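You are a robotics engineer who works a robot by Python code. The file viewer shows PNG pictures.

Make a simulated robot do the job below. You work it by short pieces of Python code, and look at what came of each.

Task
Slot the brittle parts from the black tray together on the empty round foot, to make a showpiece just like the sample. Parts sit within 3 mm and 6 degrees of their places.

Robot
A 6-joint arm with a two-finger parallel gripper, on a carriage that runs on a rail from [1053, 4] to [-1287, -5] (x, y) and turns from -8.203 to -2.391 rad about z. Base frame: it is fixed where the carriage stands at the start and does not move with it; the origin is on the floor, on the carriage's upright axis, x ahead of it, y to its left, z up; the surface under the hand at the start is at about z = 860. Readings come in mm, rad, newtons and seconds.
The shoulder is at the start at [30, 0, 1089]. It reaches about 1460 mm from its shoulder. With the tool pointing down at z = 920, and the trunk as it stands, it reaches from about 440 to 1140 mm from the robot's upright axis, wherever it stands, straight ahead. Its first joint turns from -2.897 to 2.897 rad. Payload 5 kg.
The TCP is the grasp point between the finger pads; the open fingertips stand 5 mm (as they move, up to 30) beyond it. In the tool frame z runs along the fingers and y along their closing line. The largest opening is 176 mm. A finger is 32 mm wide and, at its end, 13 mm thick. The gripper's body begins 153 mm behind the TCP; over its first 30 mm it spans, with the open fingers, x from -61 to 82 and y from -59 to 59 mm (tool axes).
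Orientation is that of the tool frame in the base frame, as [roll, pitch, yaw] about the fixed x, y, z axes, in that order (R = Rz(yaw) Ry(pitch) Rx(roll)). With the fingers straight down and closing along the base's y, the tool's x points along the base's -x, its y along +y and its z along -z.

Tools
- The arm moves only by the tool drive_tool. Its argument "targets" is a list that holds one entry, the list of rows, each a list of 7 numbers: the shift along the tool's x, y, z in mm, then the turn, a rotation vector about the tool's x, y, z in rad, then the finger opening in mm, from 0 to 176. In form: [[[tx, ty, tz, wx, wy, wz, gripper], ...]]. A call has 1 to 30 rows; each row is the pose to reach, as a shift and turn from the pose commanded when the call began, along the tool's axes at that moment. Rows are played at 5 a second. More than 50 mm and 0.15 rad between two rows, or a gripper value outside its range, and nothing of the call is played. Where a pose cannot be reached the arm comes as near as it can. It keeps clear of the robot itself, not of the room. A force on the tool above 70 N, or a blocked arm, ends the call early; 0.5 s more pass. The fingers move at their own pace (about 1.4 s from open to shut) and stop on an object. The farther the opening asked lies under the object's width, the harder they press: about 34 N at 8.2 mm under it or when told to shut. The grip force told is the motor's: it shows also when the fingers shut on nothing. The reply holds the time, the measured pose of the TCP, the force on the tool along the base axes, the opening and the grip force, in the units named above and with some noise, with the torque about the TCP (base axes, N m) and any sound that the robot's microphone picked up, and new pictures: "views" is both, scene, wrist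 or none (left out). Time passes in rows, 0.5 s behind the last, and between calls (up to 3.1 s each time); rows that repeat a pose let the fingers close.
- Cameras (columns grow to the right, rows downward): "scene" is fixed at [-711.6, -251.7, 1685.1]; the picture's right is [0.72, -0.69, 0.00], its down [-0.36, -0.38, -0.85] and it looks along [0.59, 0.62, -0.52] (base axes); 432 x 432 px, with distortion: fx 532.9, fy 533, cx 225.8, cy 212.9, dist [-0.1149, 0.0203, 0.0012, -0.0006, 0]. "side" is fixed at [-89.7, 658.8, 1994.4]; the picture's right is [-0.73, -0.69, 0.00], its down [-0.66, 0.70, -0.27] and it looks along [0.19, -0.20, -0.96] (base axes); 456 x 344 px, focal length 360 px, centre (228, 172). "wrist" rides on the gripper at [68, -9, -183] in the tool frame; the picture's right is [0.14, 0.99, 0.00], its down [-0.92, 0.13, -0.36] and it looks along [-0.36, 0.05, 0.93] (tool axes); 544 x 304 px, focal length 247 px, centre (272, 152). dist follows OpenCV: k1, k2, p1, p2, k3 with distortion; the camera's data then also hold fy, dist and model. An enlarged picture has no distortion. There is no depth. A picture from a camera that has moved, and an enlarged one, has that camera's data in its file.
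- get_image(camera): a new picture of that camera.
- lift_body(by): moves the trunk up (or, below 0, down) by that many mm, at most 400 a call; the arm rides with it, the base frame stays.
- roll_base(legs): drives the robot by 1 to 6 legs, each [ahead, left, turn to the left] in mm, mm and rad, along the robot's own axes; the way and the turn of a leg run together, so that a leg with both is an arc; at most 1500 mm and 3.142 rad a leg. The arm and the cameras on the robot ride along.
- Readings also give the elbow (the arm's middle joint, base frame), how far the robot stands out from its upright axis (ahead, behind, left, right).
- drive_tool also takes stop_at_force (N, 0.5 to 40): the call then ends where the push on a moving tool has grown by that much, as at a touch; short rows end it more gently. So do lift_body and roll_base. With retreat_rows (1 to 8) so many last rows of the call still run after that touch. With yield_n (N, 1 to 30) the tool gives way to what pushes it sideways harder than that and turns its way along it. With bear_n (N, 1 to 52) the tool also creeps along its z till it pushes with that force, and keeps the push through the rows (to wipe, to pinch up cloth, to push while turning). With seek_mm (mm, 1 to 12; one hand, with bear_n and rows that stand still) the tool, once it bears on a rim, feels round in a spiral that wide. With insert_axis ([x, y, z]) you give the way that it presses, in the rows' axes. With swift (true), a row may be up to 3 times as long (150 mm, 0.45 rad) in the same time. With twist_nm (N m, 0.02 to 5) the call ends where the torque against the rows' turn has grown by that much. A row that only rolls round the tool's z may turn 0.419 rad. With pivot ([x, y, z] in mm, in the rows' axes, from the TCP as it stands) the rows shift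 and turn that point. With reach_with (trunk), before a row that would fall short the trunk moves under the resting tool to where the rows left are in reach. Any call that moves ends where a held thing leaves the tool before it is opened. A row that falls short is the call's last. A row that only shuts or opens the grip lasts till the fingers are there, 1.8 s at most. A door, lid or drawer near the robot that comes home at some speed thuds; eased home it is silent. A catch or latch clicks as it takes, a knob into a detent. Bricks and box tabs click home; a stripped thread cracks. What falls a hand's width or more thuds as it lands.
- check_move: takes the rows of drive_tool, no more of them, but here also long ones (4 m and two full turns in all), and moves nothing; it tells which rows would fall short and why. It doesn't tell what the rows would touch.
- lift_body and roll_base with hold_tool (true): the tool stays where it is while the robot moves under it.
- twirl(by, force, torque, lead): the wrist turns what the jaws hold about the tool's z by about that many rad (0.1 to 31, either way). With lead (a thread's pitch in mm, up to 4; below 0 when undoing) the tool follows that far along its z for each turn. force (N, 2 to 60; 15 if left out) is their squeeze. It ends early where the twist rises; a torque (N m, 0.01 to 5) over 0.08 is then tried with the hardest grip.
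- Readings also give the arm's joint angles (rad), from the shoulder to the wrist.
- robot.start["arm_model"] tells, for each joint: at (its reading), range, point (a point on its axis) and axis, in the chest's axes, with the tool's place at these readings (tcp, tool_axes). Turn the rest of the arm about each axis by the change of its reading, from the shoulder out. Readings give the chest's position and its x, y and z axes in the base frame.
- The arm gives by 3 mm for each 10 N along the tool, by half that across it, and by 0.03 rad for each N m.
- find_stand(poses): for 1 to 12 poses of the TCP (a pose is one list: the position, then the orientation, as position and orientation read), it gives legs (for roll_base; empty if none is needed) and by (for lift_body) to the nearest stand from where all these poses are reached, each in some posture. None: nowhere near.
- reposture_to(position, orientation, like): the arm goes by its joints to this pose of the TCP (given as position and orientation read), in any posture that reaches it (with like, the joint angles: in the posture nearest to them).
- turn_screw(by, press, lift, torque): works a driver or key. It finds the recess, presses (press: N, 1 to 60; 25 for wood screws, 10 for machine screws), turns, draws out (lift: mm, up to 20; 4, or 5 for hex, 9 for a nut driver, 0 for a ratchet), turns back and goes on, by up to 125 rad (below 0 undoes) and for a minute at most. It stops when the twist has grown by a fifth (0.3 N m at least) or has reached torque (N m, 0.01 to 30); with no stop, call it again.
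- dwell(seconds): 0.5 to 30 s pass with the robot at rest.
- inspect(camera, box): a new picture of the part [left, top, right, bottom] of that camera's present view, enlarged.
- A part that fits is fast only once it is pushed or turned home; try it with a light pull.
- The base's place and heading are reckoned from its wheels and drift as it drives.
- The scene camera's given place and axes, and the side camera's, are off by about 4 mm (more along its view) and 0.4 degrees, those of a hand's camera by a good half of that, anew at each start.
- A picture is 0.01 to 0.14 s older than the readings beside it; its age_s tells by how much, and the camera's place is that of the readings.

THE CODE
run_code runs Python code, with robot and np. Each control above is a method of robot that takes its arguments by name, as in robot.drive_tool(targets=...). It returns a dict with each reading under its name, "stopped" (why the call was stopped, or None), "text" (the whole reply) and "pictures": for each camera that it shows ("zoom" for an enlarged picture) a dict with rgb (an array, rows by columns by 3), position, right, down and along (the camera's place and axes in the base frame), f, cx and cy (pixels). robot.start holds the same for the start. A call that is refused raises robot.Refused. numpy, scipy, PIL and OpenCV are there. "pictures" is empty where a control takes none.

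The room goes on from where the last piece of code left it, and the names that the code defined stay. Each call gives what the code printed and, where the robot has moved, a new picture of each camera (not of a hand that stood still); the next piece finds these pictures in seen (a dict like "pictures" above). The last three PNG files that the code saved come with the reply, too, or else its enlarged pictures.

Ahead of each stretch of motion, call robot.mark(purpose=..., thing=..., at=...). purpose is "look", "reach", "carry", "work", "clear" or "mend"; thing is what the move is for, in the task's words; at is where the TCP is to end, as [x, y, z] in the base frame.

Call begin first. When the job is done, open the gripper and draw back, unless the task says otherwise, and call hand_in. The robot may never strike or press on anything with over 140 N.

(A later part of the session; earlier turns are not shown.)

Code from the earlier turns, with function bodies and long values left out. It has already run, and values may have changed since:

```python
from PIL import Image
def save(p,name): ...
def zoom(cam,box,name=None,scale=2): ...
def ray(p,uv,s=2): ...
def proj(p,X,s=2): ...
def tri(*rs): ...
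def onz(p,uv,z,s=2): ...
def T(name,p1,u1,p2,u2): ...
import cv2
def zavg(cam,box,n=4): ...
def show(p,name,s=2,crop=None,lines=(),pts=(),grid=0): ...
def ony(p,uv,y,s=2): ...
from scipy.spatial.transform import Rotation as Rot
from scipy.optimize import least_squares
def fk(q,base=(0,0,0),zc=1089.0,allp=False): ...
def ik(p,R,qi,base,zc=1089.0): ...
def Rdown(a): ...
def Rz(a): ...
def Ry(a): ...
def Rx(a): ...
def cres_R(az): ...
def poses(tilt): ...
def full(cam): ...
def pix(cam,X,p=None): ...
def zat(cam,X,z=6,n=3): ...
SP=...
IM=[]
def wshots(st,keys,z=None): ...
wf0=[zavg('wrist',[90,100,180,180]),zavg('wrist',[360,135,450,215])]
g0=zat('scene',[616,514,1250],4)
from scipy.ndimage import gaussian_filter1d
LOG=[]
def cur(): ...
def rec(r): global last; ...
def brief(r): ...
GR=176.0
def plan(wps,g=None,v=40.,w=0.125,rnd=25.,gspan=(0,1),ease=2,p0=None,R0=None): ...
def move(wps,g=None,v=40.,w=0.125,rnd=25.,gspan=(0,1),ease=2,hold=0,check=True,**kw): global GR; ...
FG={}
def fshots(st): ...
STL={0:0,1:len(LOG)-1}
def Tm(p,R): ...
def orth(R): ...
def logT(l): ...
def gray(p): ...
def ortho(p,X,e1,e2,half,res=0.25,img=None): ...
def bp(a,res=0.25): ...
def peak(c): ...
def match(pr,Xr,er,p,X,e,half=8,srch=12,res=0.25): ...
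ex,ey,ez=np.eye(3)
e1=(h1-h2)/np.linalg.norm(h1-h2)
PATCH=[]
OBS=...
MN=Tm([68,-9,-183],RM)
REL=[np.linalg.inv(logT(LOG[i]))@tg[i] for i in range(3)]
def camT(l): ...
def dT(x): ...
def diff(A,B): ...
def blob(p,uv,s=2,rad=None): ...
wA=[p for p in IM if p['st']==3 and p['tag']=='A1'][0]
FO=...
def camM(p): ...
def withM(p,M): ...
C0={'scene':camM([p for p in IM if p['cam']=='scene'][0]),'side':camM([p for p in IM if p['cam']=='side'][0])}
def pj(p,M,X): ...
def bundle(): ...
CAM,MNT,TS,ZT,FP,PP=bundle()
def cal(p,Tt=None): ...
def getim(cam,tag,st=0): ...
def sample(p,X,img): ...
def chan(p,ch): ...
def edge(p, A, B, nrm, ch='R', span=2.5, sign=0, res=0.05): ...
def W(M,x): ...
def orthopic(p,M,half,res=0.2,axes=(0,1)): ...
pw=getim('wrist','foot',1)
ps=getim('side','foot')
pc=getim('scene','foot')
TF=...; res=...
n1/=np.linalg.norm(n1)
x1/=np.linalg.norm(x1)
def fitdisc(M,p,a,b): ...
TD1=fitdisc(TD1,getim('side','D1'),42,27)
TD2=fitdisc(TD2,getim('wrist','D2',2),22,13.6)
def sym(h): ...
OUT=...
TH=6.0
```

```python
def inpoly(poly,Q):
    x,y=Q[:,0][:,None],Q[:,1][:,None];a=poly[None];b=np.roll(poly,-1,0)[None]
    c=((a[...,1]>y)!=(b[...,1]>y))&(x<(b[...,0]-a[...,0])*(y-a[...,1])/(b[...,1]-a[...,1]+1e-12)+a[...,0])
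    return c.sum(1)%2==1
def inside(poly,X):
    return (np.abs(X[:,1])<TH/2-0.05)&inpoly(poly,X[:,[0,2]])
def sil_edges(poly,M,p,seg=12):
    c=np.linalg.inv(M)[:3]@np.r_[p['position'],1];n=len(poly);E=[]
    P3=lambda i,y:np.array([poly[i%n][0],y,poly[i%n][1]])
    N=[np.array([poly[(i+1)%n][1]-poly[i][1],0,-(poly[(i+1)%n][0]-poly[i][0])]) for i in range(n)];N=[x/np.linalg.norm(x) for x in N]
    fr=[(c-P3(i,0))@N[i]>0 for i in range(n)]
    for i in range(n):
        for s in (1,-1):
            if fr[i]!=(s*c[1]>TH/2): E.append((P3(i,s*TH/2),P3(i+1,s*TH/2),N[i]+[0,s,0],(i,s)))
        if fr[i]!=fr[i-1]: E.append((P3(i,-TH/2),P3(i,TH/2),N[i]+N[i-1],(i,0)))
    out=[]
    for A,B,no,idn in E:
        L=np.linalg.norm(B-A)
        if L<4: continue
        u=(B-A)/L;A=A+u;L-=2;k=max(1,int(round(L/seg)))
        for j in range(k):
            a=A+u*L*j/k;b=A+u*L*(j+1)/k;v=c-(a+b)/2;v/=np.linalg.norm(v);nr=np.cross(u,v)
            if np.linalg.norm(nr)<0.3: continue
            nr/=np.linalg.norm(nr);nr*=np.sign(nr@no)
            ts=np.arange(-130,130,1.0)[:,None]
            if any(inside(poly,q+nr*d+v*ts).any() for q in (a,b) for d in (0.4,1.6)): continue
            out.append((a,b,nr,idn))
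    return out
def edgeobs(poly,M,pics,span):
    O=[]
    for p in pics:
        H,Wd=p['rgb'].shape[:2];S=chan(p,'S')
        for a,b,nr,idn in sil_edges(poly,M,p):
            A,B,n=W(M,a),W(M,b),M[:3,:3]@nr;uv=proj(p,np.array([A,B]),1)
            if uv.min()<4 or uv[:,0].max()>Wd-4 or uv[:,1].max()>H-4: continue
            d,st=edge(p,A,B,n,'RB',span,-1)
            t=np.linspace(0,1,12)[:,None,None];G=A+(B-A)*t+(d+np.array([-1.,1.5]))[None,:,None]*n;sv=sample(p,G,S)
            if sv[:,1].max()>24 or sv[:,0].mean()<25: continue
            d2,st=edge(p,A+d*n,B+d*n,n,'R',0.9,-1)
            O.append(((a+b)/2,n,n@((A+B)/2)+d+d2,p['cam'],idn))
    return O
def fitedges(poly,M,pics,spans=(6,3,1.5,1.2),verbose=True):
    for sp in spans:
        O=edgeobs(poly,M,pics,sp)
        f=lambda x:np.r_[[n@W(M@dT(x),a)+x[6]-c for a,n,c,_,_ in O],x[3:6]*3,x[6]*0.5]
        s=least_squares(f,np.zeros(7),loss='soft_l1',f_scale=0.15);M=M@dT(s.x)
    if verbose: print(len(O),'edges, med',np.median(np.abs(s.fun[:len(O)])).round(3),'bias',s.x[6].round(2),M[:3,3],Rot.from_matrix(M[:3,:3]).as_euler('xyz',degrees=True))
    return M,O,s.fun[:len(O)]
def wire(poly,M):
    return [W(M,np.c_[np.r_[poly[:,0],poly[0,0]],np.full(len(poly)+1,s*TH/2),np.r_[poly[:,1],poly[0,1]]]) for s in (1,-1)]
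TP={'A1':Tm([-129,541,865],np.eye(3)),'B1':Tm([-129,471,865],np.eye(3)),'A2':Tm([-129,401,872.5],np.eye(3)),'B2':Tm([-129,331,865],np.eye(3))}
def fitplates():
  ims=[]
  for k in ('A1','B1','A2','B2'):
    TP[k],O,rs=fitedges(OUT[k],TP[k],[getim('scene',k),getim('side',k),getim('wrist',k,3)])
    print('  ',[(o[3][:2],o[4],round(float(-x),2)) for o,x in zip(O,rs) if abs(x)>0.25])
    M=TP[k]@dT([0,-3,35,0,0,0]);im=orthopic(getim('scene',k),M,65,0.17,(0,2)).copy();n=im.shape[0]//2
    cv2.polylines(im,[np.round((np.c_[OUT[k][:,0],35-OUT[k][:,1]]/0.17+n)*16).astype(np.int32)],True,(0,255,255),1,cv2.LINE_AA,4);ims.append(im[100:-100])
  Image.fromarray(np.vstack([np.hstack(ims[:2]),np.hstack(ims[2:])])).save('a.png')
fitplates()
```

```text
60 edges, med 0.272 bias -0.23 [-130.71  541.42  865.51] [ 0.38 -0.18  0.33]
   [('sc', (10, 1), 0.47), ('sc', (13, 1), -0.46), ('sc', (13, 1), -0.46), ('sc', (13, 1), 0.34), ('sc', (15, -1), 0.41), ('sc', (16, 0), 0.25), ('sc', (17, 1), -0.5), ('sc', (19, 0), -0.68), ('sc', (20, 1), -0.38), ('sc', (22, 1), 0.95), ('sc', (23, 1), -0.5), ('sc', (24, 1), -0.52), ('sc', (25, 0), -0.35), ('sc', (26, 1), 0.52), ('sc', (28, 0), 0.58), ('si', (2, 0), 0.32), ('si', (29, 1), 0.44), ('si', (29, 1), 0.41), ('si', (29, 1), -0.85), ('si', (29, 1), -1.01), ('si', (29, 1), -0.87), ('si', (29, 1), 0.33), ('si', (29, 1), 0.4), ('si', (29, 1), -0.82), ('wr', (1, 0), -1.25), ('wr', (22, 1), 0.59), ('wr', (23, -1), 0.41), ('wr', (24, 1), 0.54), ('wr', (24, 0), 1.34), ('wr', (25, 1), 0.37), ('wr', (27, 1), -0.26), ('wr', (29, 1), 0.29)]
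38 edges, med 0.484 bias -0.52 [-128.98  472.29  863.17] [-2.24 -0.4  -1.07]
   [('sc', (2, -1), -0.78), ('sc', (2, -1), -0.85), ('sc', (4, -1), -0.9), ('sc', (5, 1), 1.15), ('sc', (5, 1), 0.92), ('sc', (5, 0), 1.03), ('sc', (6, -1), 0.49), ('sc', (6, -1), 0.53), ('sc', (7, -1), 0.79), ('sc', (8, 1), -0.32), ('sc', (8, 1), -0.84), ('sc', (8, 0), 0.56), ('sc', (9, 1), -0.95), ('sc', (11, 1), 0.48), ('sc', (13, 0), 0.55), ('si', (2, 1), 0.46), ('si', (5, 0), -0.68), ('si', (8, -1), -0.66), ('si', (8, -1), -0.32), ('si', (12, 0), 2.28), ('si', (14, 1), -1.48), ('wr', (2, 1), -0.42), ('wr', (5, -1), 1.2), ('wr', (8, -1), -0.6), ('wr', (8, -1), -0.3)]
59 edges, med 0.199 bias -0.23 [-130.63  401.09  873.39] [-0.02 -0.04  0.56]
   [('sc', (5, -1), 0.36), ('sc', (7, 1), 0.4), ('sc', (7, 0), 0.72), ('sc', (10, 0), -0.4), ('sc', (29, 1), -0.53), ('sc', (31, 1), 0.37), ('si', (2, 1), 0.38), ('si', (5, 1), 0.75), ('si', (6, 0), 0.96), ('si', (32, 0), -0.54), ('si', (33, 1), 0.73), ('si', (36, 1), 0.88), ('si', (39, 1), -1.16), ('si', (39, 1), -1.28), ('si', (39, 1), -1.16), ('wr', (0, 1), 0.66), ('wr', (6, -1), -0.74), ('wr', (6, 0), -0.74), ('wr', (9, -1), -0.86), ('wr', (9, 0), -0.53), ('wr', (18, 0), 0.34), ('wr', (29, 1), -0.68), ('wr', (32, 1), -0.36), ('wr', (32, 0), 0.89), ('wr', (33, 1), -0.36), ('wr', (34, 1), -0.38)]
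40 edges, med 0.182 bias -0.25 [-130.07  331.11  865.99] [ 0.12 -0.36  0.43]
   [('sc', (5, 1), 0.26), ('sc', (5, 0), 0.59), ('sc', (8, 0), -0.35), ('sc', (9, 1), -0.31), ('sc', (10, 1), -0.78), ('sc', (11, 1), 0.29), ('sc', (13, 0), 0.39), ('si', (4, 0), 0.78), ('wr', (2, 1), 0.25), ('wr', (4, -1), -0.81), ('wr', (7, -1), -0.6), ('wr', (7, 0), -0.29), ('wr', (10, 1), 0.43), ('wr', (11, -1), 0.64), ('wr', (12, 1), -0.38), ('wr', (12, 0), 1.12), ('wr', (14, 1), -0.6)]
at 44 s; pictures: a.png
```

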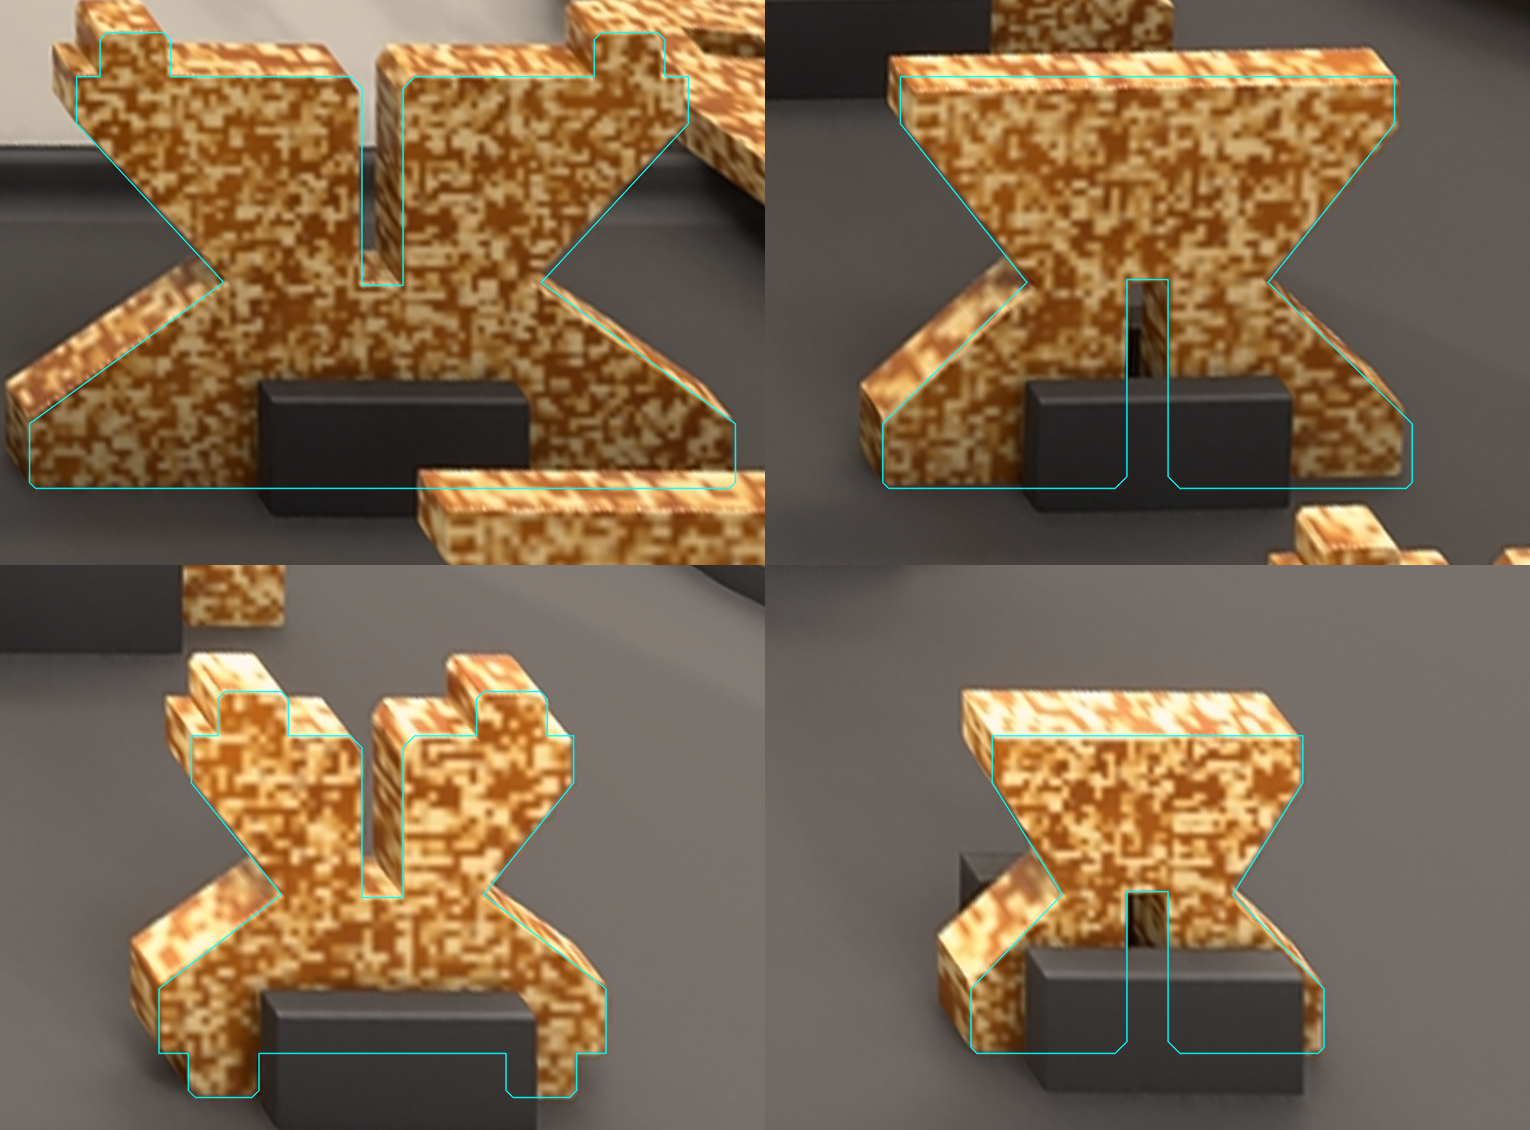

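```python
def edge2(p,A,B,n,span):
    px=np.linalg.norm((A+B)/2-p['position'])/p['f'];res=0.04
    m=4*px;s=np.arange(-span-m,span+m,res);t=np.linspace(0,1,14)
    G=A+(B-A)*t[:,None,None]+s[None,:,None]*n
    if 'f32' not in p: p['f32']=p['rgb'].astype(np.float32)
    V=sample(p,G,p['f32']);k=int(px/res)+1;out=[]
    for v in V:
        fg=((v[:,0]-v[:,2])/(v[:,0]+10)>0.27)|(v[:,0]>246)
        if fg[-3*k:].any() or not fg.any(): continue
        i=np.nonzero(fg)[0][-1]
        if i<3*k: continue
        bg=v[i+2*k:i+3*k].mean(0);D=np.linalg.norm(v-bg,axis=1)
        for it in range(3):
            if i-2*k<0: break
            lv=D[i-int(1.6*k):i-int(0.9*k)].mean()/2
            w=np.nonzero(D[:i+2*k]>lv)[0]
            if len(w)==0: break
            i=w[-1]
        c=v[max(i-int(1.3*k),0)]
        if lv>12 and c[0]>c[1]-3: out.append(s[i]+res/2)
    if len(out)<11 or np.subtract(*np.percentile(out,[80,20]))>max(0.5,span*0.3): return None
    return float(np.median(out))
def edgeobs(poly,M,pics,span):
    O=[]
    for p in pics:
        H,Wd=p['rgb'].shape[:2]
        for a,b,nr,idn in sil_edges(poly,M,p):
            A,B,n=W(M,a),W(M,b),M[:3,:3]@nr;uv=proj(p,np.array([A,B]),1)
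            if uv.min()<6 or uv[:,0].max()>Wd-6 or uv[:,1].max()>H-6: continue
            d=edge2(p,A,B,n,span)
            if d is not None and abs(d)<span: O.append(((a+b)/2,n,n@((A+B)/2)+d,p['cam'],idn))
    return O
def fitedges(poly,M,pics,spans=(2,1.2,0.8,0.8),verbose=True):
    ci={'scene':6,'side':7,'wrist':8}
    for sp in spans:
        O=edgeobs(poly,M,pics,sp)
        f=lambda x:np.r_[[n@W(M@dT(x),a)+x[ci[cm]]-c for a,n,c,cm,_ in O],x[3:6]*3,x[6:]*0.5]
        s=least_squares(f,np.zeros(9),loss='cauchy',f_scale=0.12*sp);M=M@dT(s.x)
    if verbose: print(len(O),'edges, med',np.median(np.abs(s.fun[:len(O)])).round(3),'bias',s.x[6:].round(2),M[:3,3],Rot.from_matrix(M[:3,:3]).as_euler('xyz',degrees=True))
    return M,O,s.fun[:len(O)]
TP={'A1':Tm([-131.2,541.1,865.6],Rz(0.35)),'B1':Tm([-130.8,471.1,865.6],Rz(0.35)),'A2':Tm([-130.4,401.1,873.2],Rz(0.35)),'B2':Tm([-130,331.1,865.6],Rz(0.35))}
fitplates()
```

```text
52 edges, med 0.075 bias [-0.08 -0.23  0.13] [-130.76  541.74  865.03] [ 0.3  -0.05  0.35]
   [('sc', (2, 1), 0.34), ('sc', (2, 0), 0.42), ('sc', (16, 0), -0.33), ('sc', (25, -1), -0.37), ('sc', (26, 1), 0.29), ('si', (2, 0), 0.37), ('wr', (23, -1), 0.51), ('wr', (25, 1), -0.31), ('wr', (27, 1), -0.71), ('wr', (29, 1), -0.63), ('wr', (29, 1), -0.48), ('wr', (29, 1), -0.35)]
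36 edges, med 0.042 bias [-0.15  0.01  0.4 ] [-130.3   471.85  865.02] [ 0.15 -0.13  0.3 ]
   [('sc', (5, 1), 0.43), ('sc', (5, 0), 0.63), ('si', (12, 0), 0.37)]
62 edges, med 0.08 bias [-0.22 -0.61 -0.09] [-130.51  401.12  873.18] [-0.08  0.09  0.33]
   [('sc', (7, 1), 0.56), ('sc', (7, 0), 0.77), ('sc', (9, -1), -0.27), ('sc', (10, 0), -0.44), ('sc', (29, 1), -0.29), ('sc', (31, 1), 0.32), ('sc', (38, -1), 0.4), ('si', (5, 1), 1.17), ('si', (7, 0), 1.17), ('si', (9, 0), 0.37), ('si', (18, 0), 0.5), ('si', (33, 1), 1.03), ('wr', (6, -1), -0.52), ('wr', (6, 0), -0.47), ('wr', (8, 1), -0.65), ('wr', (11, -1), -0.44), ('wr', (18, 1), 0.44), ('wr', (18, 0), 0.59), ('wr', (20, -1), -0.44), ('wr', (20, -1), -0.42), ('wr', (23, -1), -0.45), ('wr', (32, 1), 0.27), ('wr', (32, 0), 0.92), ('wr', (34, 1), 0.28)]
36 edges, med 0.043 bias [-0.31 -0.72 -0.18] [-130.62  330.61  865.86] [-0.55  0.45  0.29]
   [('sc', (5, 1), 0.96), ('sc', (11, 1), 0.44), ('sc', (13, 0), 0.72), ('si', (7, 0), 0.72), ('wr', (6, 1), -0.41), ('wr', (7, 0), -0.42), ('wr', (12, 0), 0.58)]
at 44 s; pictures: a.png
```

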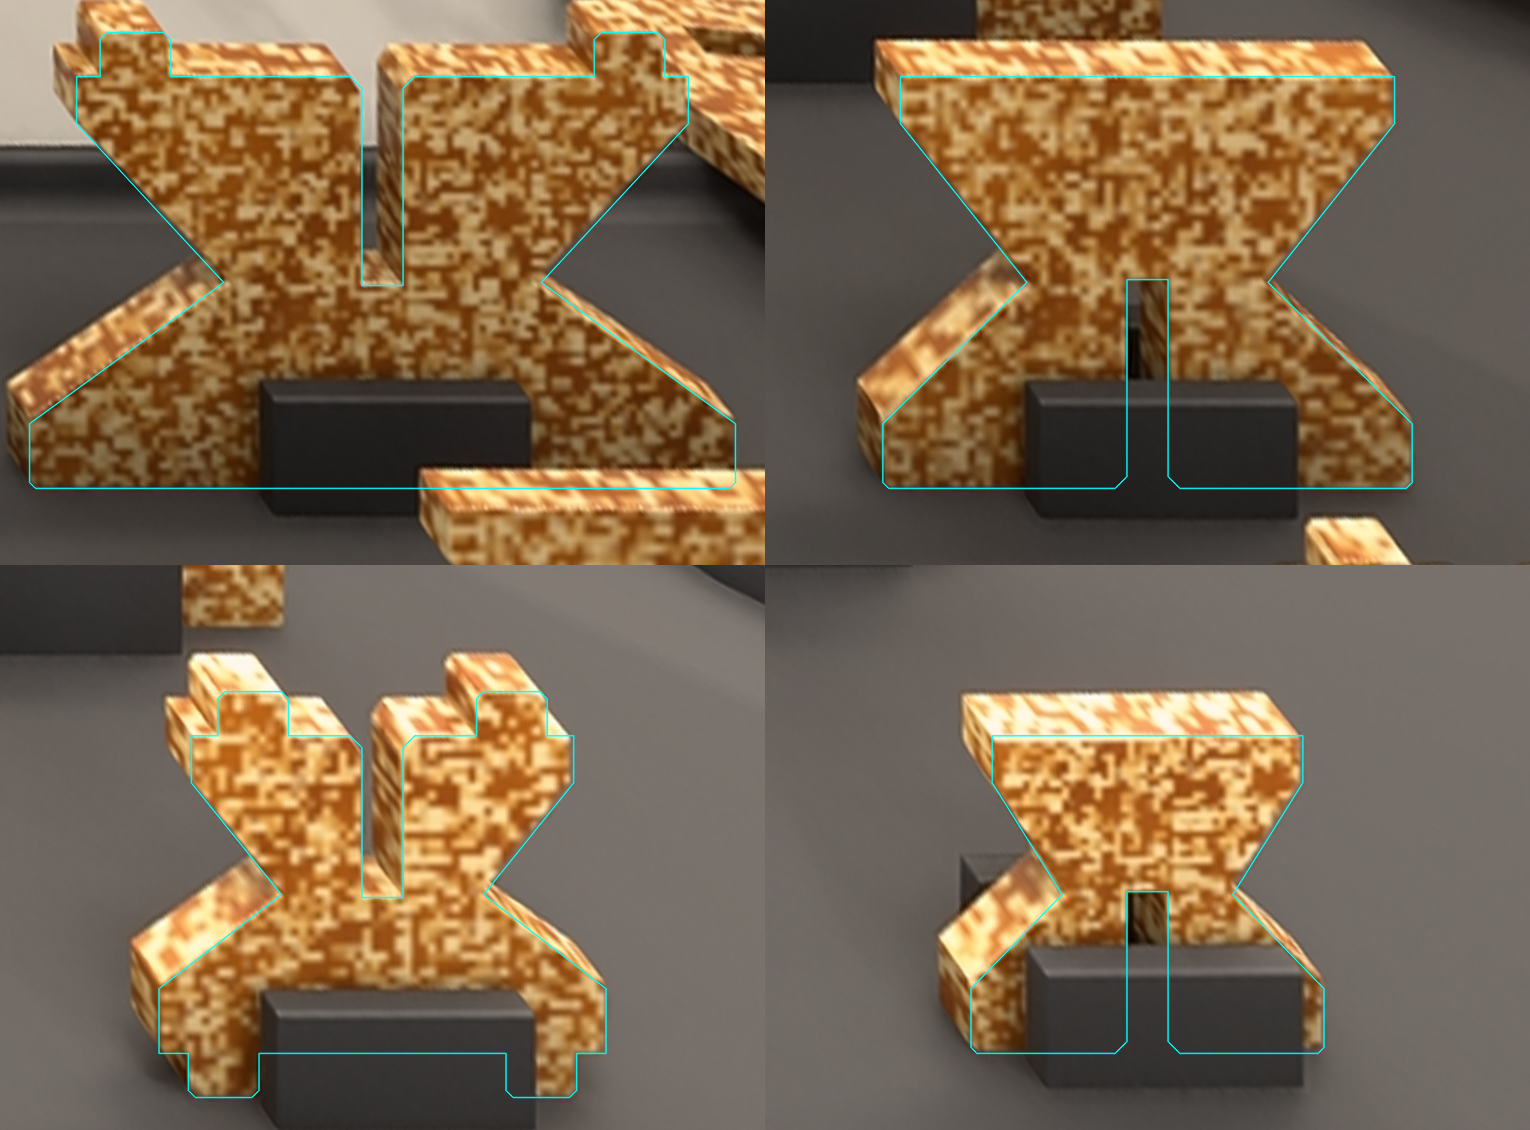

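```python
def outlines(v):
    h1,tb,tl,sw=v[:4];o={}
    for i,k in enumerate(('A1','B1','A2','B2')):
        Lb,Lw,Lt,H=v[4+4*i:8+4*i];side=[(Lb,h1),(Lw,H/2),(Lt,H-tb),(Lt,H)]
        c=42 if k=='A1' else 22
        top=[(c+6,H),(c+6,H+tl-1.2),(c+4.8,H+tl),(c-4.8,H+tl),(c-6,H+tl-1.2),(c-6,H),(sw+2,H),(sw,H-2),(sw,H/2-0.5)]
        if k=='A1': h=[(Lb-1,0),(Lb,1)]+side+top
        elif k=='A2': h=[(21,0),(21,1.2-tl),(22.2,-tl),(31.8,-tl),(33,1.2-tl),(33,0),(Lb,0)]+side+top
        else: h=[(sw,H/2+.5),(sw,2),(sw+2,0),(Lb-1,0),(Lb,1)]+side
        o[k]=sym(h)
    return o
v0=np.array([12,8,7.5,3.5, 60,27,52,70, 45,20.5,42,70, 38,17.2,32.5,54, 30,14.5,26.4,54.]);KS=('A1','B1','A2','B2')
x=np.r_[v0,865.2,0.33,[0,0,0],np.concatenate([TP[k][:2,3] for k in KS]),np.zeros(6)]
def unp(x):
    o=outlines(x[:20]);return o,{k:Tm([x[25+2*i],x[26+2*i],x[20]+(x[2] if k=='A2' else 0)],Rz(x[21])) for i,k in enumerate(KS)}
for it in range(3):
    o,TT=unp(x);OO={}
    for k in KS:
        OO[k]=[]
        for a,n,c,cm,(i,s) in edgeobs(o[k],TT[k],[getim('scene',k),getim('side',k),getim('wrist',k,3)],1.2):
            P0,P1=o[k][i],o[k][(i+1)%len(o[k])];t=0 if s==0 else (a[[0,2]]-P0)@(P1-P0)/((P1-P0)@(P1-P0))
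            OO[k].append((i,t,a[1],n,c,cm))
    def f(x):
        o,TT=unp(x);r=[]
        for k in KS:
            for i,t,y,n,c,cm in OO[k]:
                q=o[k][i]*(1-t)+o[k][(i+1)%len(o[k])]*t;X=W(TT[k],[q[0],y,q[1]])
                if cm=='wrist': X=X+x[33:36]+np.cross(x[36:39]/1000,X-[-54,547,1184])
                r.append(n@X+x[22+('scene','side','wrist').index(cm)]-c)
        return np.r_[r,(x[:20]-v0)*0.1,x[33:39]*0.1]
    s=least_squares(f,x,loss='cauchy',f_scale=0.15);x=s.x
print(np.median(np.abs(s.fun)),x)
o,TT=unp(x);OUT.update(o);TP.update(TT);SHP=x[:20].copy()
REF={k:(getim('scene',k),TP[k].copy()) for k in KS}
Image.fromarray(np.vstack([np.hstack([orthopic(getim('scene',k),TP[k]@dT([0,-3,30,0,0,0]),45,0.2,(0,2)),orthopic(getim('wrist',k,3),TP[k]@dT([0,3,30,0,0,0]),45,0.2,(0,2)),orthopic(getim('side',k),TP[k]@dT([0,3,30,0,0,0]),45,0.2,(0,2))]) for k in ('A2','B2')])).save('a.png')
```

```text
0.04287329189759248 [  11.84    8.14    7.57    3.64   60.06   25.82   51.88   69.68   45.08   19.95   41.97   69.79   37.89   16.82   31.9    53.63   29.93   13.92   25.94
   53.78  865.16    0.38   -0.1    -0.01   -0.04 -130.78  541.58 -130.42  471.65 -129.99  401.6  -129.73  331.54   -0.79   -0.27    0.78    0.16    0.85
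    1.23]
at 44 s; pictures: a.png
```

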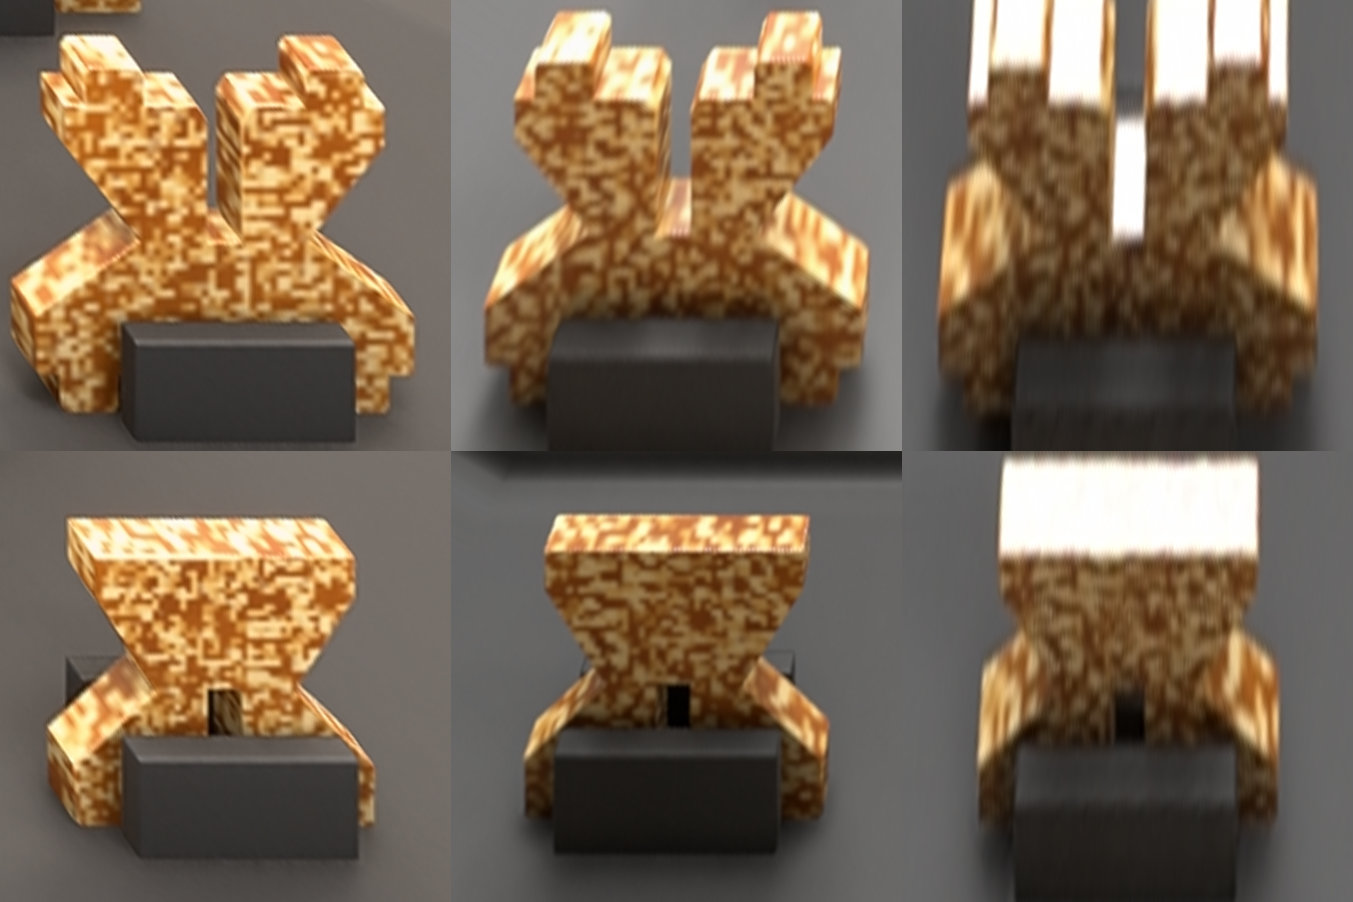

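```python
OUT.update(outlines(np.array([12,8,7.5,3.5, 60,26,52,70, 45,20,42,70, 38,17,32,54, 30,14,26,54.])))
for k in KS: TP[k][2,3]-=0.12;REF[k]=(REF[k][0],TP[k].copy())
p=zavg('wrist',[180,0,290,61]);p['tag']='D1';p['st']=3;IM.append(p)
def f(x):
    C=logT(LOG[0])@dT(x);o=[diff(logT(LOG[0]),C)]
    for i in range(3): C=C@REL[i];o.append(diff(logT(LOG[i+1]),C))
    return np.concatenate(o)
s=least_squares(f,np.zeros(6));CMD=logT(LOG[0])@dT(s.x)@REL[0]@REL[1]@REL[2]
def move(wps,g=None,v=40.,w=0.125,rnd=25.,gspan=(0,1),ease=2,hold=0,check=True,frm=None,**kw):
    # wps: list of 4x4 poses; frm: the pose taken as the present one (default: commanded)
    global GR,CMD
    F0=CMD if frm is None else frm
    rows=plan([(M[:3,3],M[:3,:3]) for M in wps],g,v,w,rnd,gspan,ease,F0[:3,3],F0[:3,:3]);rows+=[rows[-1]]*hold
    assert len(rows)<=30,len(rows)
    if check:
        c=robot.check_move(targets=[rows])
        if check=='only' or 'every row is in reach' not in c['text']: print('check:',len(rows),c['text']);return c
    return play(rows,**kw)
def play(rows,**kw):
    global GR,CMD
    off=diff(logT(LOG[-1]),CMD)
    r=robot.drive_tool(targets=[[[float(x) for x in row] for row in rows]],**kw);rec(r);brief(r)
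    GR=rows[-1][6];CMD=CMD@dT(np.array(rows[-1][:6],float))
    if r['stopped'] or 'bear_n' in kw or 'yield_n' in kw:
        M=logT(LOG[-1]);CMD=Tm(M[:3,3]-off[:3],Rot.from_rotvec(-off[3:]/1000).as_matrix()@M[:3,:3])
    LOG[-1]['cmd']=CMD.copy();print('  read-cmd',diff(logT(LOG[-1]),CMD))
    return r
GP=lambda h:Tm([0,0,h],Rdown(0))
Tg=TP['A1']@GP(67)
robot.mark(purpose='reach',thing='large brittle plate with the top slot',at=list(Tg[:3,3]))
r=move([Tg@dT([0,0,-35,0,0,0]),Tg],v=25,frm=Tm(TS[3][:3,3]+[0.5,0.2,-0.4],TS[3][:3,:3]))
pw=zat('wrist',TP['A1'][:3,3]+[15,0,40],2.2);show(pw,'a.png');pc=zat('scene',SP['A1']);show(pc,'b.png')
```

```text
t 45.8 pos [-129.9  540.9  934.4] az 0.29 z [ 0.01 -0.   -1.  ] F [-0.2, -0.1, 0.0] T [-0.02, -0.01, -0.02] gap 30.0 gf 0.1 stopped None
  >> joints allow a turn about the tool's z of: [3.491, -2.443]
  read-cmd [ 0.2  -1.53  1.19 -1.43 -3.97 -2.92]
at 46 s; pictures: scene, wrist, side, a.png, b.png
```

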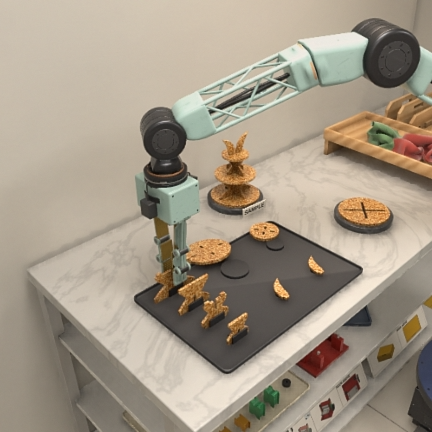

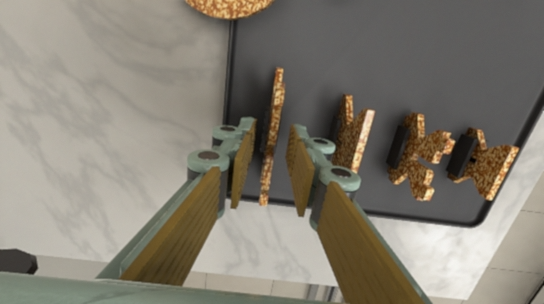

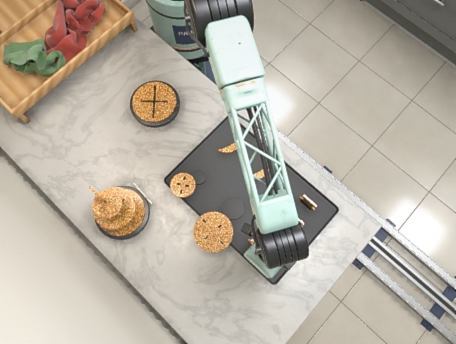

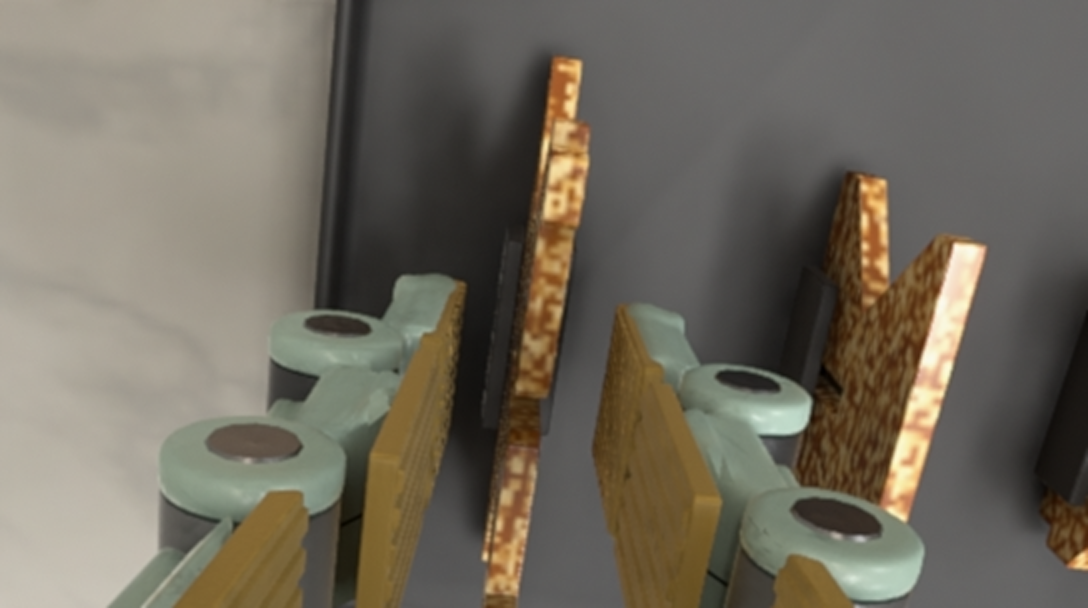

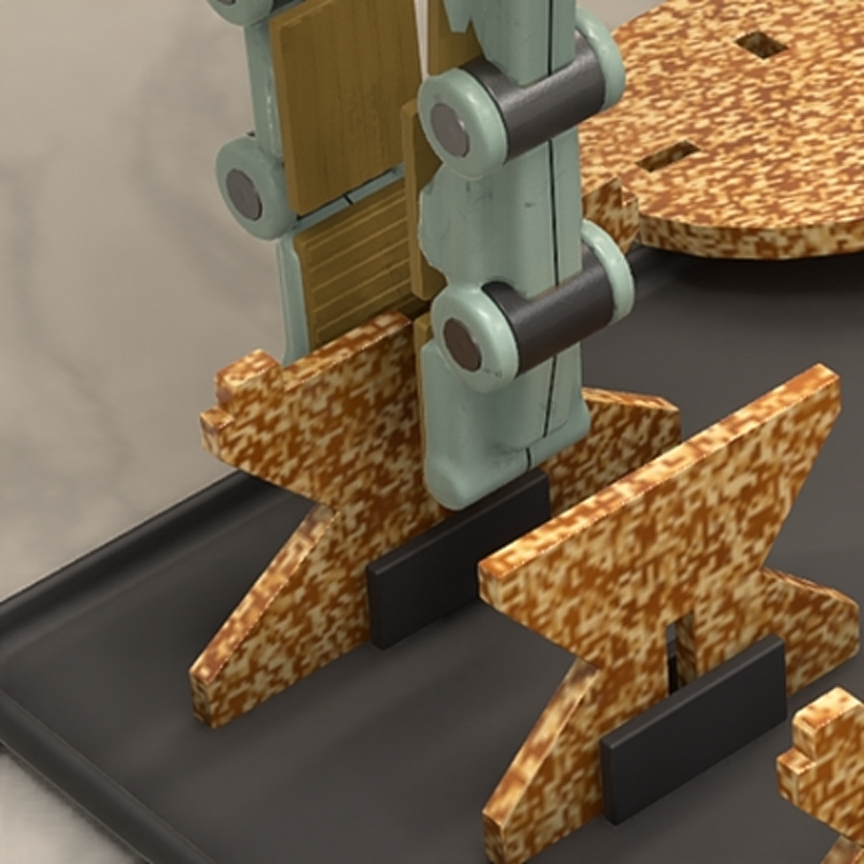

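```python
def tool_by_edges(keys,T0=None):
    Tt=logT(LOG[-1]) if T0 is None else T0;Tr=Tt.copy()
    pics={k:zat('wrist',W(TP[k],[0,0,35]),2.0) for k in keys}
    for sp in (2.5,1.2,0.8):
        O=[]
        for k,p in pics.items():
            if p is None: continue
            for a,n,c,cm,idn in edgeobs(OUT[k],TP[k],[cal(p,Tt)],sp): O.append((W(TP[k],a),n,c))
        def f(x):
            D=Tt@np.linalg.inv(Tt@dT(x))
            return np.r_[[n@W(D,X)+x[6]-c for X,n,c in O],diff(Tt@dT(x),Tr)*0.05,x[6]*0.5]
        s=least_squares(f,np.zeros(7),loss='cauchy',f_scale=0.15*sp,x_scale=[1,1,1,.003,.003,.003,1]);Tt=Tt@dT(s.x)
    print(len(O),np.median(np.abs(s.fun)).round(3),'seen-read',diff(Tt,Tr));return Tt
Tt=tool_by_edges(KS);print('target-seen',diff(Tg,Tt))
```

```text
69 0.062 seen-read [ 0.06  0.56 -0.38  0.11  1.26  1.78]
target-seen [-0.94  0.13 -1.98  3.44  4.76 -0.16]
at 46 s; pictures: 320_zoom.png, 321_zoom.png, 322_zoom.png
```

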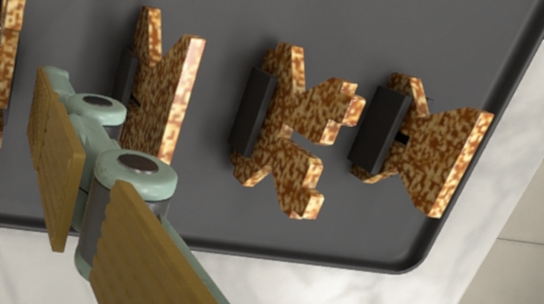

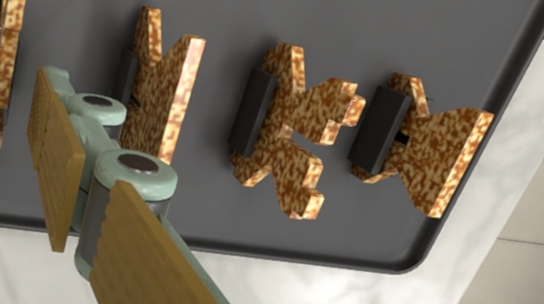

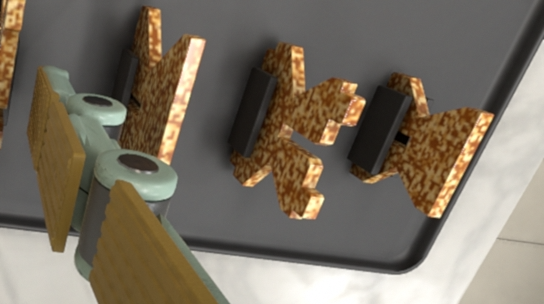

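```python
Z=[0,0,0,0,0,0]
def tiny(): Image.new('RGB',(8,8)).save('t.png')
r=play([Z+[10],Z+[2.5]])
pw=zat('wrist',TP['A1'][:3,3]+[15,0,40],2.2);show(pw,'a.png')
```

```text
t 46.9 pos [-130.   540.9  934.4] az 0.29 z [ 0. -0. -1.] F [0.0, -0.3, -0.6] T [-0.02, 0.01, -0.01] gap 6.3 gf 32.6 stopped None
  >> mean force: [0.16, -0.22, -0.07]
  >> joints allow a turn about the tool's z of: [3.491, -2.443]
  read-cmd [ 0.1  -1.53  1.19 -1.44 -1.97 -2.92]
at 47 s; pictures: scene, wrist, side, a.png
```

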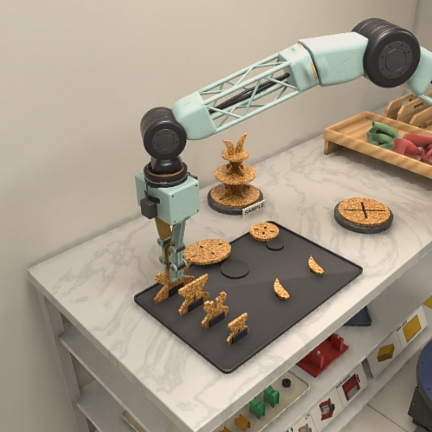

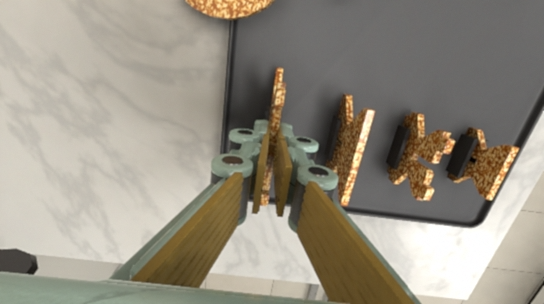

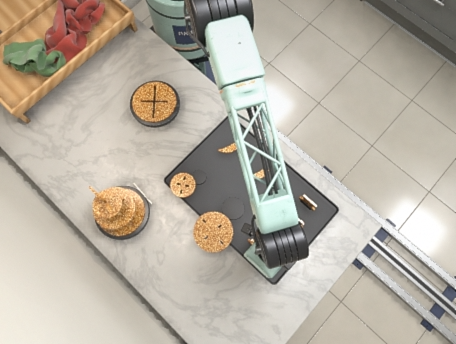

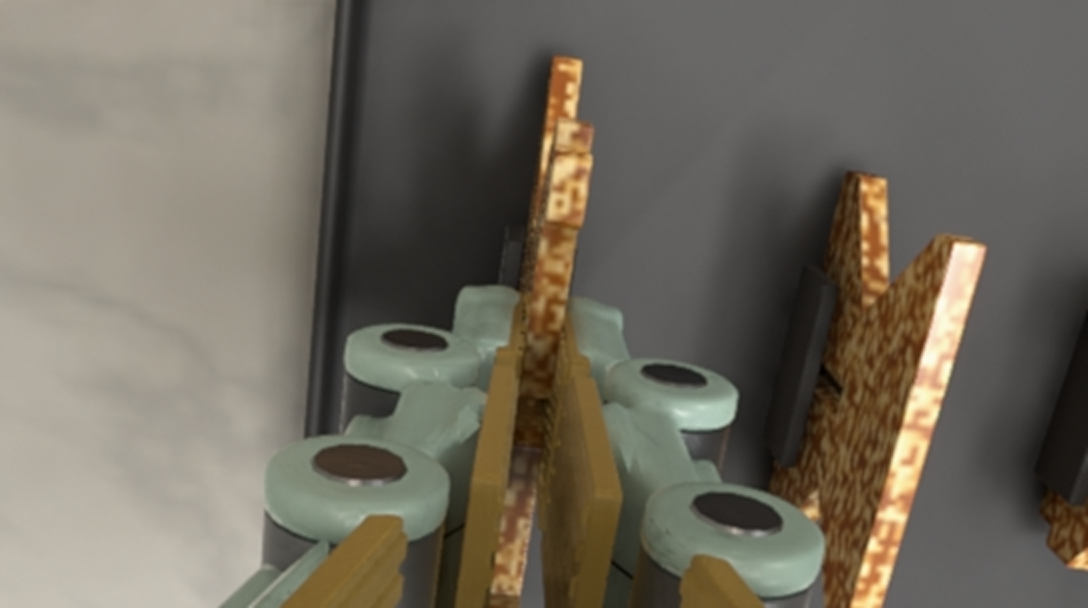

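```python
def prism_patches(poly):
    Ps=[];h=4.5
    for x in np.arange(-56,57,8.):
        for z in np.arange(-3,76,8.):
            g=np.array([(x+a,z+b) for a in np.linspace(-h-.5,h+.5,5) for b in np.linspace(-h-.5,h+.5,5)])+[0.01,0.01]
            if inpoly(poly,g).all():
                for s in (1,-1): Ps.append((np.array([x,s*3,z]),ex,ez,h,h,s*ey))
    n=len(poly)
    for i in range(n):
        a=np.array([poly[i][0],0,poly[i][1]]);b=np.array([poly[(i+1)%n][0],0,poly[(i+1)%n][1]]);L=np.linalg.norm(b-a)
        if L<9: continue
        u=(b-a)/L;k=max(1,int(L/13))
        for j in range(k): Ps.append((a+u*L*(j+.5)/k,u,ey,L/k/2-0.6,2.3,np.array([u[2],0,-u[0]])))
    return Ps
def disc_patches(R,holes,step,h):
    Ps=[]
    for x in np.arange(-8,8)*step+step/2:
        for y in np.arange(-8,8)*step+step/2:
            if np.hypot(abs(x)+h,abs(y)+h)>R-0.8: continue
            if any(abs(x-a)<c+h+.3 and abs(y-b)<d+h+.3 for a,b,c,d in holes): continue
            Ps.append((np.array([x,y,0]),ex,ey,h,h,ez))
    return Ps
HOLES={'foot':[(0,0,60.6,3.5),(0,0,3.5,45.6)],'D1':[(42,0,6.5,3.5),(-42,0,6.5,3.5),(0,27,3.5,6.5),(0,-27,3.5,6.5)],'D2':[(22,0,6.5,3.5),(-22,0,6.5,3.5),(0,13.5,3.5,6.5),(0,-13.5,3.5,6.5)]}
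PAT={k:prism_patches(OUT[k]) for k in KS}
PAT['foot']=disc_patches(73,HOLES['foot'],13,6);PAT['D1']=disc_patches(61.5,HOLES['D1'],12,5.5);PAT['D2']=disc_patches(39.7,HOLES['D2'],6,4.5)
REFS={k:[REF[k],(getim('wrist',k,3),None),(getim('side',k),TP[k].copy())] for k in KS}
Dw=Tm(np.array([-0.79,-0.27,0.78])+[-54,547,1184],Rot.from_rotvec(np.array([0.16,0.85,1.23])/1000).as_matrix())@Tm([54,-547,-1184],np.eye(3))
for k in KS: REFS[k][1]=(REFS[k][1][0],Dw@TP[k])
TP['foot']=TF;TP['D1']=TD1;TP['D2']=TD2
for k in ('foot','D1','D2'): REFS[k]=[(getim('side',k),TP[k].copy())]
def rect(p,M,pt,m1,m2,res,img):
    X,e1,e2=pt[:3];a=np.arange(-m1,m1+1)*res;b=np.arange(-m2,m2+1)*res
    G=W(M,X+a[None,:,None]*e1+b[:,None,None]*e2);uv=(proj(p,G,1)-0.5).astype(np.float32)
    return cv2.remap(img,uv[...,0],uv[...,1],cv2.INTER_CUBIC,borderMode=cv2.BORDER_REPLICATE)
def quality(k,pt,p,M):
    X,e1,e2,h1,h2,n=pt;c=np.linalg.inv(M)[:3]@np.r_[p['position'],1];v=c-X;d=np.linalg.norm(v);v/=d
    if v@n<0.15: return 0
    cs=np.array([X+a*h1*e1+b*h2*e2 for a in (1,-1) for b in (1,-1)]);uv=proj(p,W(M,cs),1);H,Wd=p['rgb'].shape[:2]
    if uv.min()<2 or uv[:,0].max()>Wd-2 or uv[:,1].max()>H-2: return 0
    if k in OUT and inside(OUT[k],(cs[:,None,:]+v*np.arange(1,100,2.)[None,:,None]).reshape(-1,3)).any(): return 0
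    return (v@n)*min(p['f'],{'scene':3200,'side':2160,'wrist':1483}[p['cam']])/d
TPL={}
def template(k,j,res=0.2):
    key=(k,j,len(REFS[k]))
    if key not in TPL:
        pt=PAT[k][j];best=None
        for p,M in REFS[k]:
            q=quality(k,pt,p,M)
            if q<=0.45 or (best and q<=best[0]): continue
            m1,m2=int(pt[3]/res),int(pt[4]/res);c=rect(p,M,pt,m1,m2,res,p['rgb'].astype(np.float32))
            if (c[...,0]<c[...,1]-2).mean()>0.02 or ((c[...,0]-c[...,2])/(c[...,0]+10)<0.1).mean()>0.04: continue
            t=rect(p,M,pt,m1,m2,res,gray(p))
            if min(x.std() for y in np.array_split(t,2,0) for x in np.array_split(y,3,1))<0.05: continue
            best=(q,cv2.GaussianBlur(t,(0,0),1.5))
        TPL[key]=best
    return TPL[key]
def texobs(k,M,p,srch=2.5,thr=0.8,res=0.2):
    O=[];ms=int(srch/res)
    for j,pt in enumerate(PAT[k]):
        if quality(k,pt,p,M)<=0.25: continue
        t=template(k,j)
        if t is None: continue
        s=cv2.GaussianBlur(rect(p,M,pt,int(pt[3]/res)+ms,int(pt[4]/res)+ms,res,gray(p)),(0,0),1.5)
        m,x,y=peak(cv2.matchTemplate(s,t[1],cv2.TM_CCOEFF_NORMED))
        if m>thr: O.append((pt[0],proj(p,W(M,pt[0]+(x-ms)*res*pt[1]+(y-ms)*res*pt[2]),1),m))
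    return O
XS=np.array([1,1,1,.01,.01,.01])
def track(k,M,pics,srch=(5,1.5),prior=0.02,verbose=True,edges=()):
    M0=M.copy()
    for sr in srch:
        OO=[(p,texobs(k,M,p,sr)) for p in pics];OO=[(p,np.array([o[0] for o in O]),np.array([o[1] for o in O])) for p,O in OO if O]
        E=edgeobs(OUT[k],M,edges,min(sr,1.5)) if len(edges) else []
        def f(x,det=False):
            Mx=M@dT(x);r=[(proj(p,W(Mx,X),1)-uv)*np.linalg.norm(M[:3,3]-p['position'])/p['f'] for p,X,uv in OO]
            e=np.array([n@W(Mx,a)-c for a,n,c,_,_ in E])
            if det: return r,e
            return np.concatenate([a.ravel() for a in r]+[e*0.5,diff(Mx,M0)*prior*np.array([1,1,1,.1,.1,.1])])
        s=least_squares(f,np.zeros(6),loss='soft_l1',f_scale=0.05,x_scale=XS);r,e=f(s.x,True);M=M@dT(s.x)
    if verbose: print(k,[(p['cam'],len(a),round(float(np.median(np.linalg.norm(a,axis=1))),2)) for (p,_,_),a in zip(OO,r)],('edges',len(e),np.median(np.abs(e)).round(2)) if len(e) else '','moved',diff(M,M0))
    return M
def tool_by_tex(keys,pics,srch=(5,1.5),T0=None):
    Tr=logT(LOG[-1]);Tt=Tr.copy() if T0 is None else T0.copy()
    for sr in srch:
        OO=[]
        for p in pics:
            for k in keys:
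                O=texobs(k,TP[k],cal(p,Tt),sr)
                if O: OO.append((p,W(TP[k],np.array([o[0] for o in O])),np.array([o[1] for o in O])))
        f=lambda x:np.concatenate([((pj(p,Tt@dT(x)@MNT,X)-uv)*250/p['f']).ravel() for p,X,uv in OO]+[diff(Tt@dT(x),Tr)*0.02])
        s=least_squares(f,np.zeros(6),loss='soft_l1',f_scale=0.05,x_scale=XS);Tt=Tt@dT(s.x)
    print('tool',sum(len(o[1]) for o in OO),np.median(np.abs(s.fun)).round(3),'seen-read',diff(Tt,Tr));return Tt
inv=np.linalg.inv
def rel(A,B):
    M=inv(B)@A;return np.r_[M[:3,3],1000*Rot.from_matrix(M[:3,:3]).as_rotvec()]
Tt=tool_by_edges(('B1','A2','B2'),Tt)
pws=[zat('wrist',W(TP['A1'],[35,0,45]),4),zat('wrist',W(TP['A1'],[-35,0,60]),4)]
pc=cal(zat('scene',SP['A1']))
M=track('A1',TP['A1'],[pc]+[cal(p,Tt) for p in pws],edges=[cal(p,Tt) for p in pws])
G=inv(Tt)@M;print('tool in part',rel(Tt,M@GP(67)))
for p in pws: REFS['A1'].append((cal(p,Tt),M.copy()))
show(cal(pws[0],Tt),'a.png',lines=wire(OUT['A1'],M))
```

```text
55 0.052 seen-read [ 0.12 -0.    0.03  0.28  1.04 -0.98]
A1 [('scene', 40, 0.02), ('wrist', 1, 0.12), ('wrist', 2, 0.09)] ('edges', 12, np.float64(0.08)) moved [ 0.12  0.15 -0.12  8.52 -0.17  0.  ]
tool in part [  0.96  -0.3   -2.13 -11.71   3.47   0.81]
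at 47 s; pictures: a.png
```

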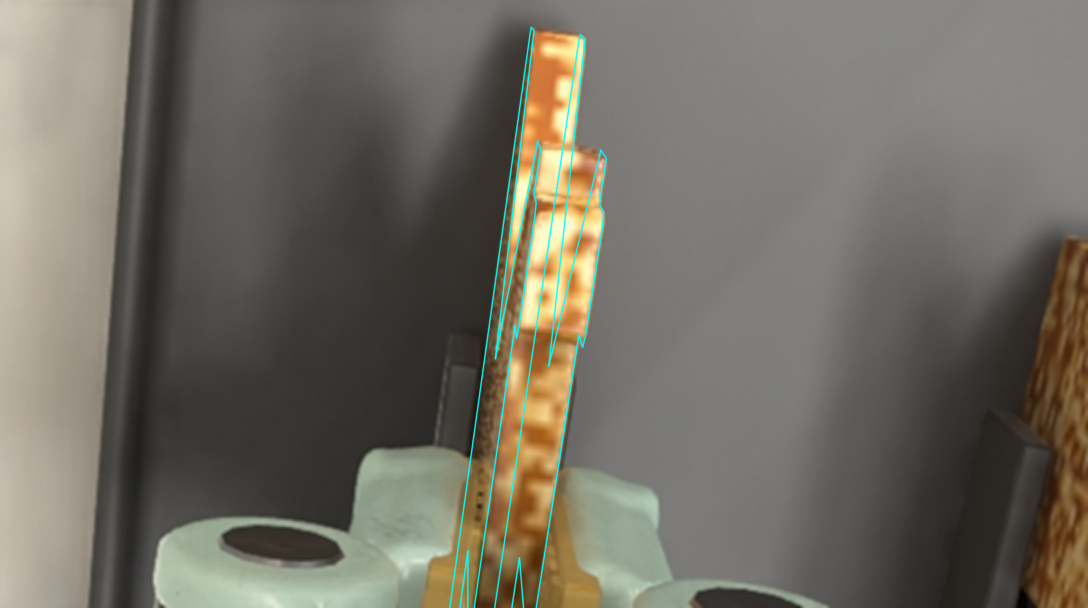

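```python
def up(M,h): 
    M=M.copy();M[2,3]+=h;return M
GOAL={'A1':TF@dT([0,0,-8,0,0,0])}
Tgoal=GOAL['A1']@inv(G)
robot.mark(purpose='carry',thing='large brittle plate with the top slot, to the long slot of the round foot',at=list(Tgoal[:3,3]))
r=move([up(Tt,80),up(Tgoal,65),up(Tgoal,16)],v=40,rnd=35,ease=4,frm=Tt)
def look(k,base,Gk,z=3.0):
    global pws,pc,ps
    Tr=logT(LOG[-1]);M=Tr@Gk
    pws=[p for p in [zat('wrist',W(M,[35,0,20]),z),zat('wrist',W(M,[-35,0,50]),z),zat('wrist',W(M,[0,0,0]),1.8)] if p is not None]
    pc=cal(zat('scene',W(M,[0,0,15])));ps=cal(zat('side',W(M,[0,0,15])))
    for b in base: TP[b]=track(b,TP[b],[pc,ps],srch=(2,1))
    Tt=tool_by_tex(base,pws)
    M=track(k,Tt@Gk,[pc,ps]+[cal(p,Tt) for p in pws],srch=(3,1.2))
    print('part in goal',rel(M,GOAL[k]),' by hand camera',rel(Tt@Gk,GOAL[k]))
    return Tt,M
Tt,M=look('A1',['foot'],G)
L=wire(OUT['A1'],M);show(cal(pws[0],Tt),'a.png',lines=L);show(pc,'b.png',lines=L);show(ps,'c.png',lines=L)
```

```text
t 51.9 pos [471.8 422.7 964.5] az -46.75 z [-0.01 -0.01 -1.  ] F [-0.8, -1.0, -0.3] T [-0.06, 0.06, -0.03] gap 6.3 gf 32.5 stopped None
  >> joints allow a turn about the tool's z of: [3.142, -2.793]
  read-cmd [ 0.62 -0.08  0.72 -0.49  2.81  0.15]
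foot [('scene', 25, 0.03), ('side', 35, 0.02)]  moved [-0.08  0.04  0.13 -0.29  0.24 -0.22]
tool 26 0.013 seen-read [ 0.02 -0.5  -1.67 -0.14  0.38 -0.94]
A1 [('side', 1, 0.0), ('wrist', 1, 0.03), ('wrist', 1, 0.03)]  moved [ -0.19  -0.98   0.9  -15.06  -0.74  24.77]
part in goal [ -0.47   0.49  13.98 -13.08  -7.89  26.05]  by hand camera [-1.05  1.3  13.09 -3.26  3.63  1.32]
at 52 s; pictures: scene, wrist, side, a.png, b.png, c.png
```

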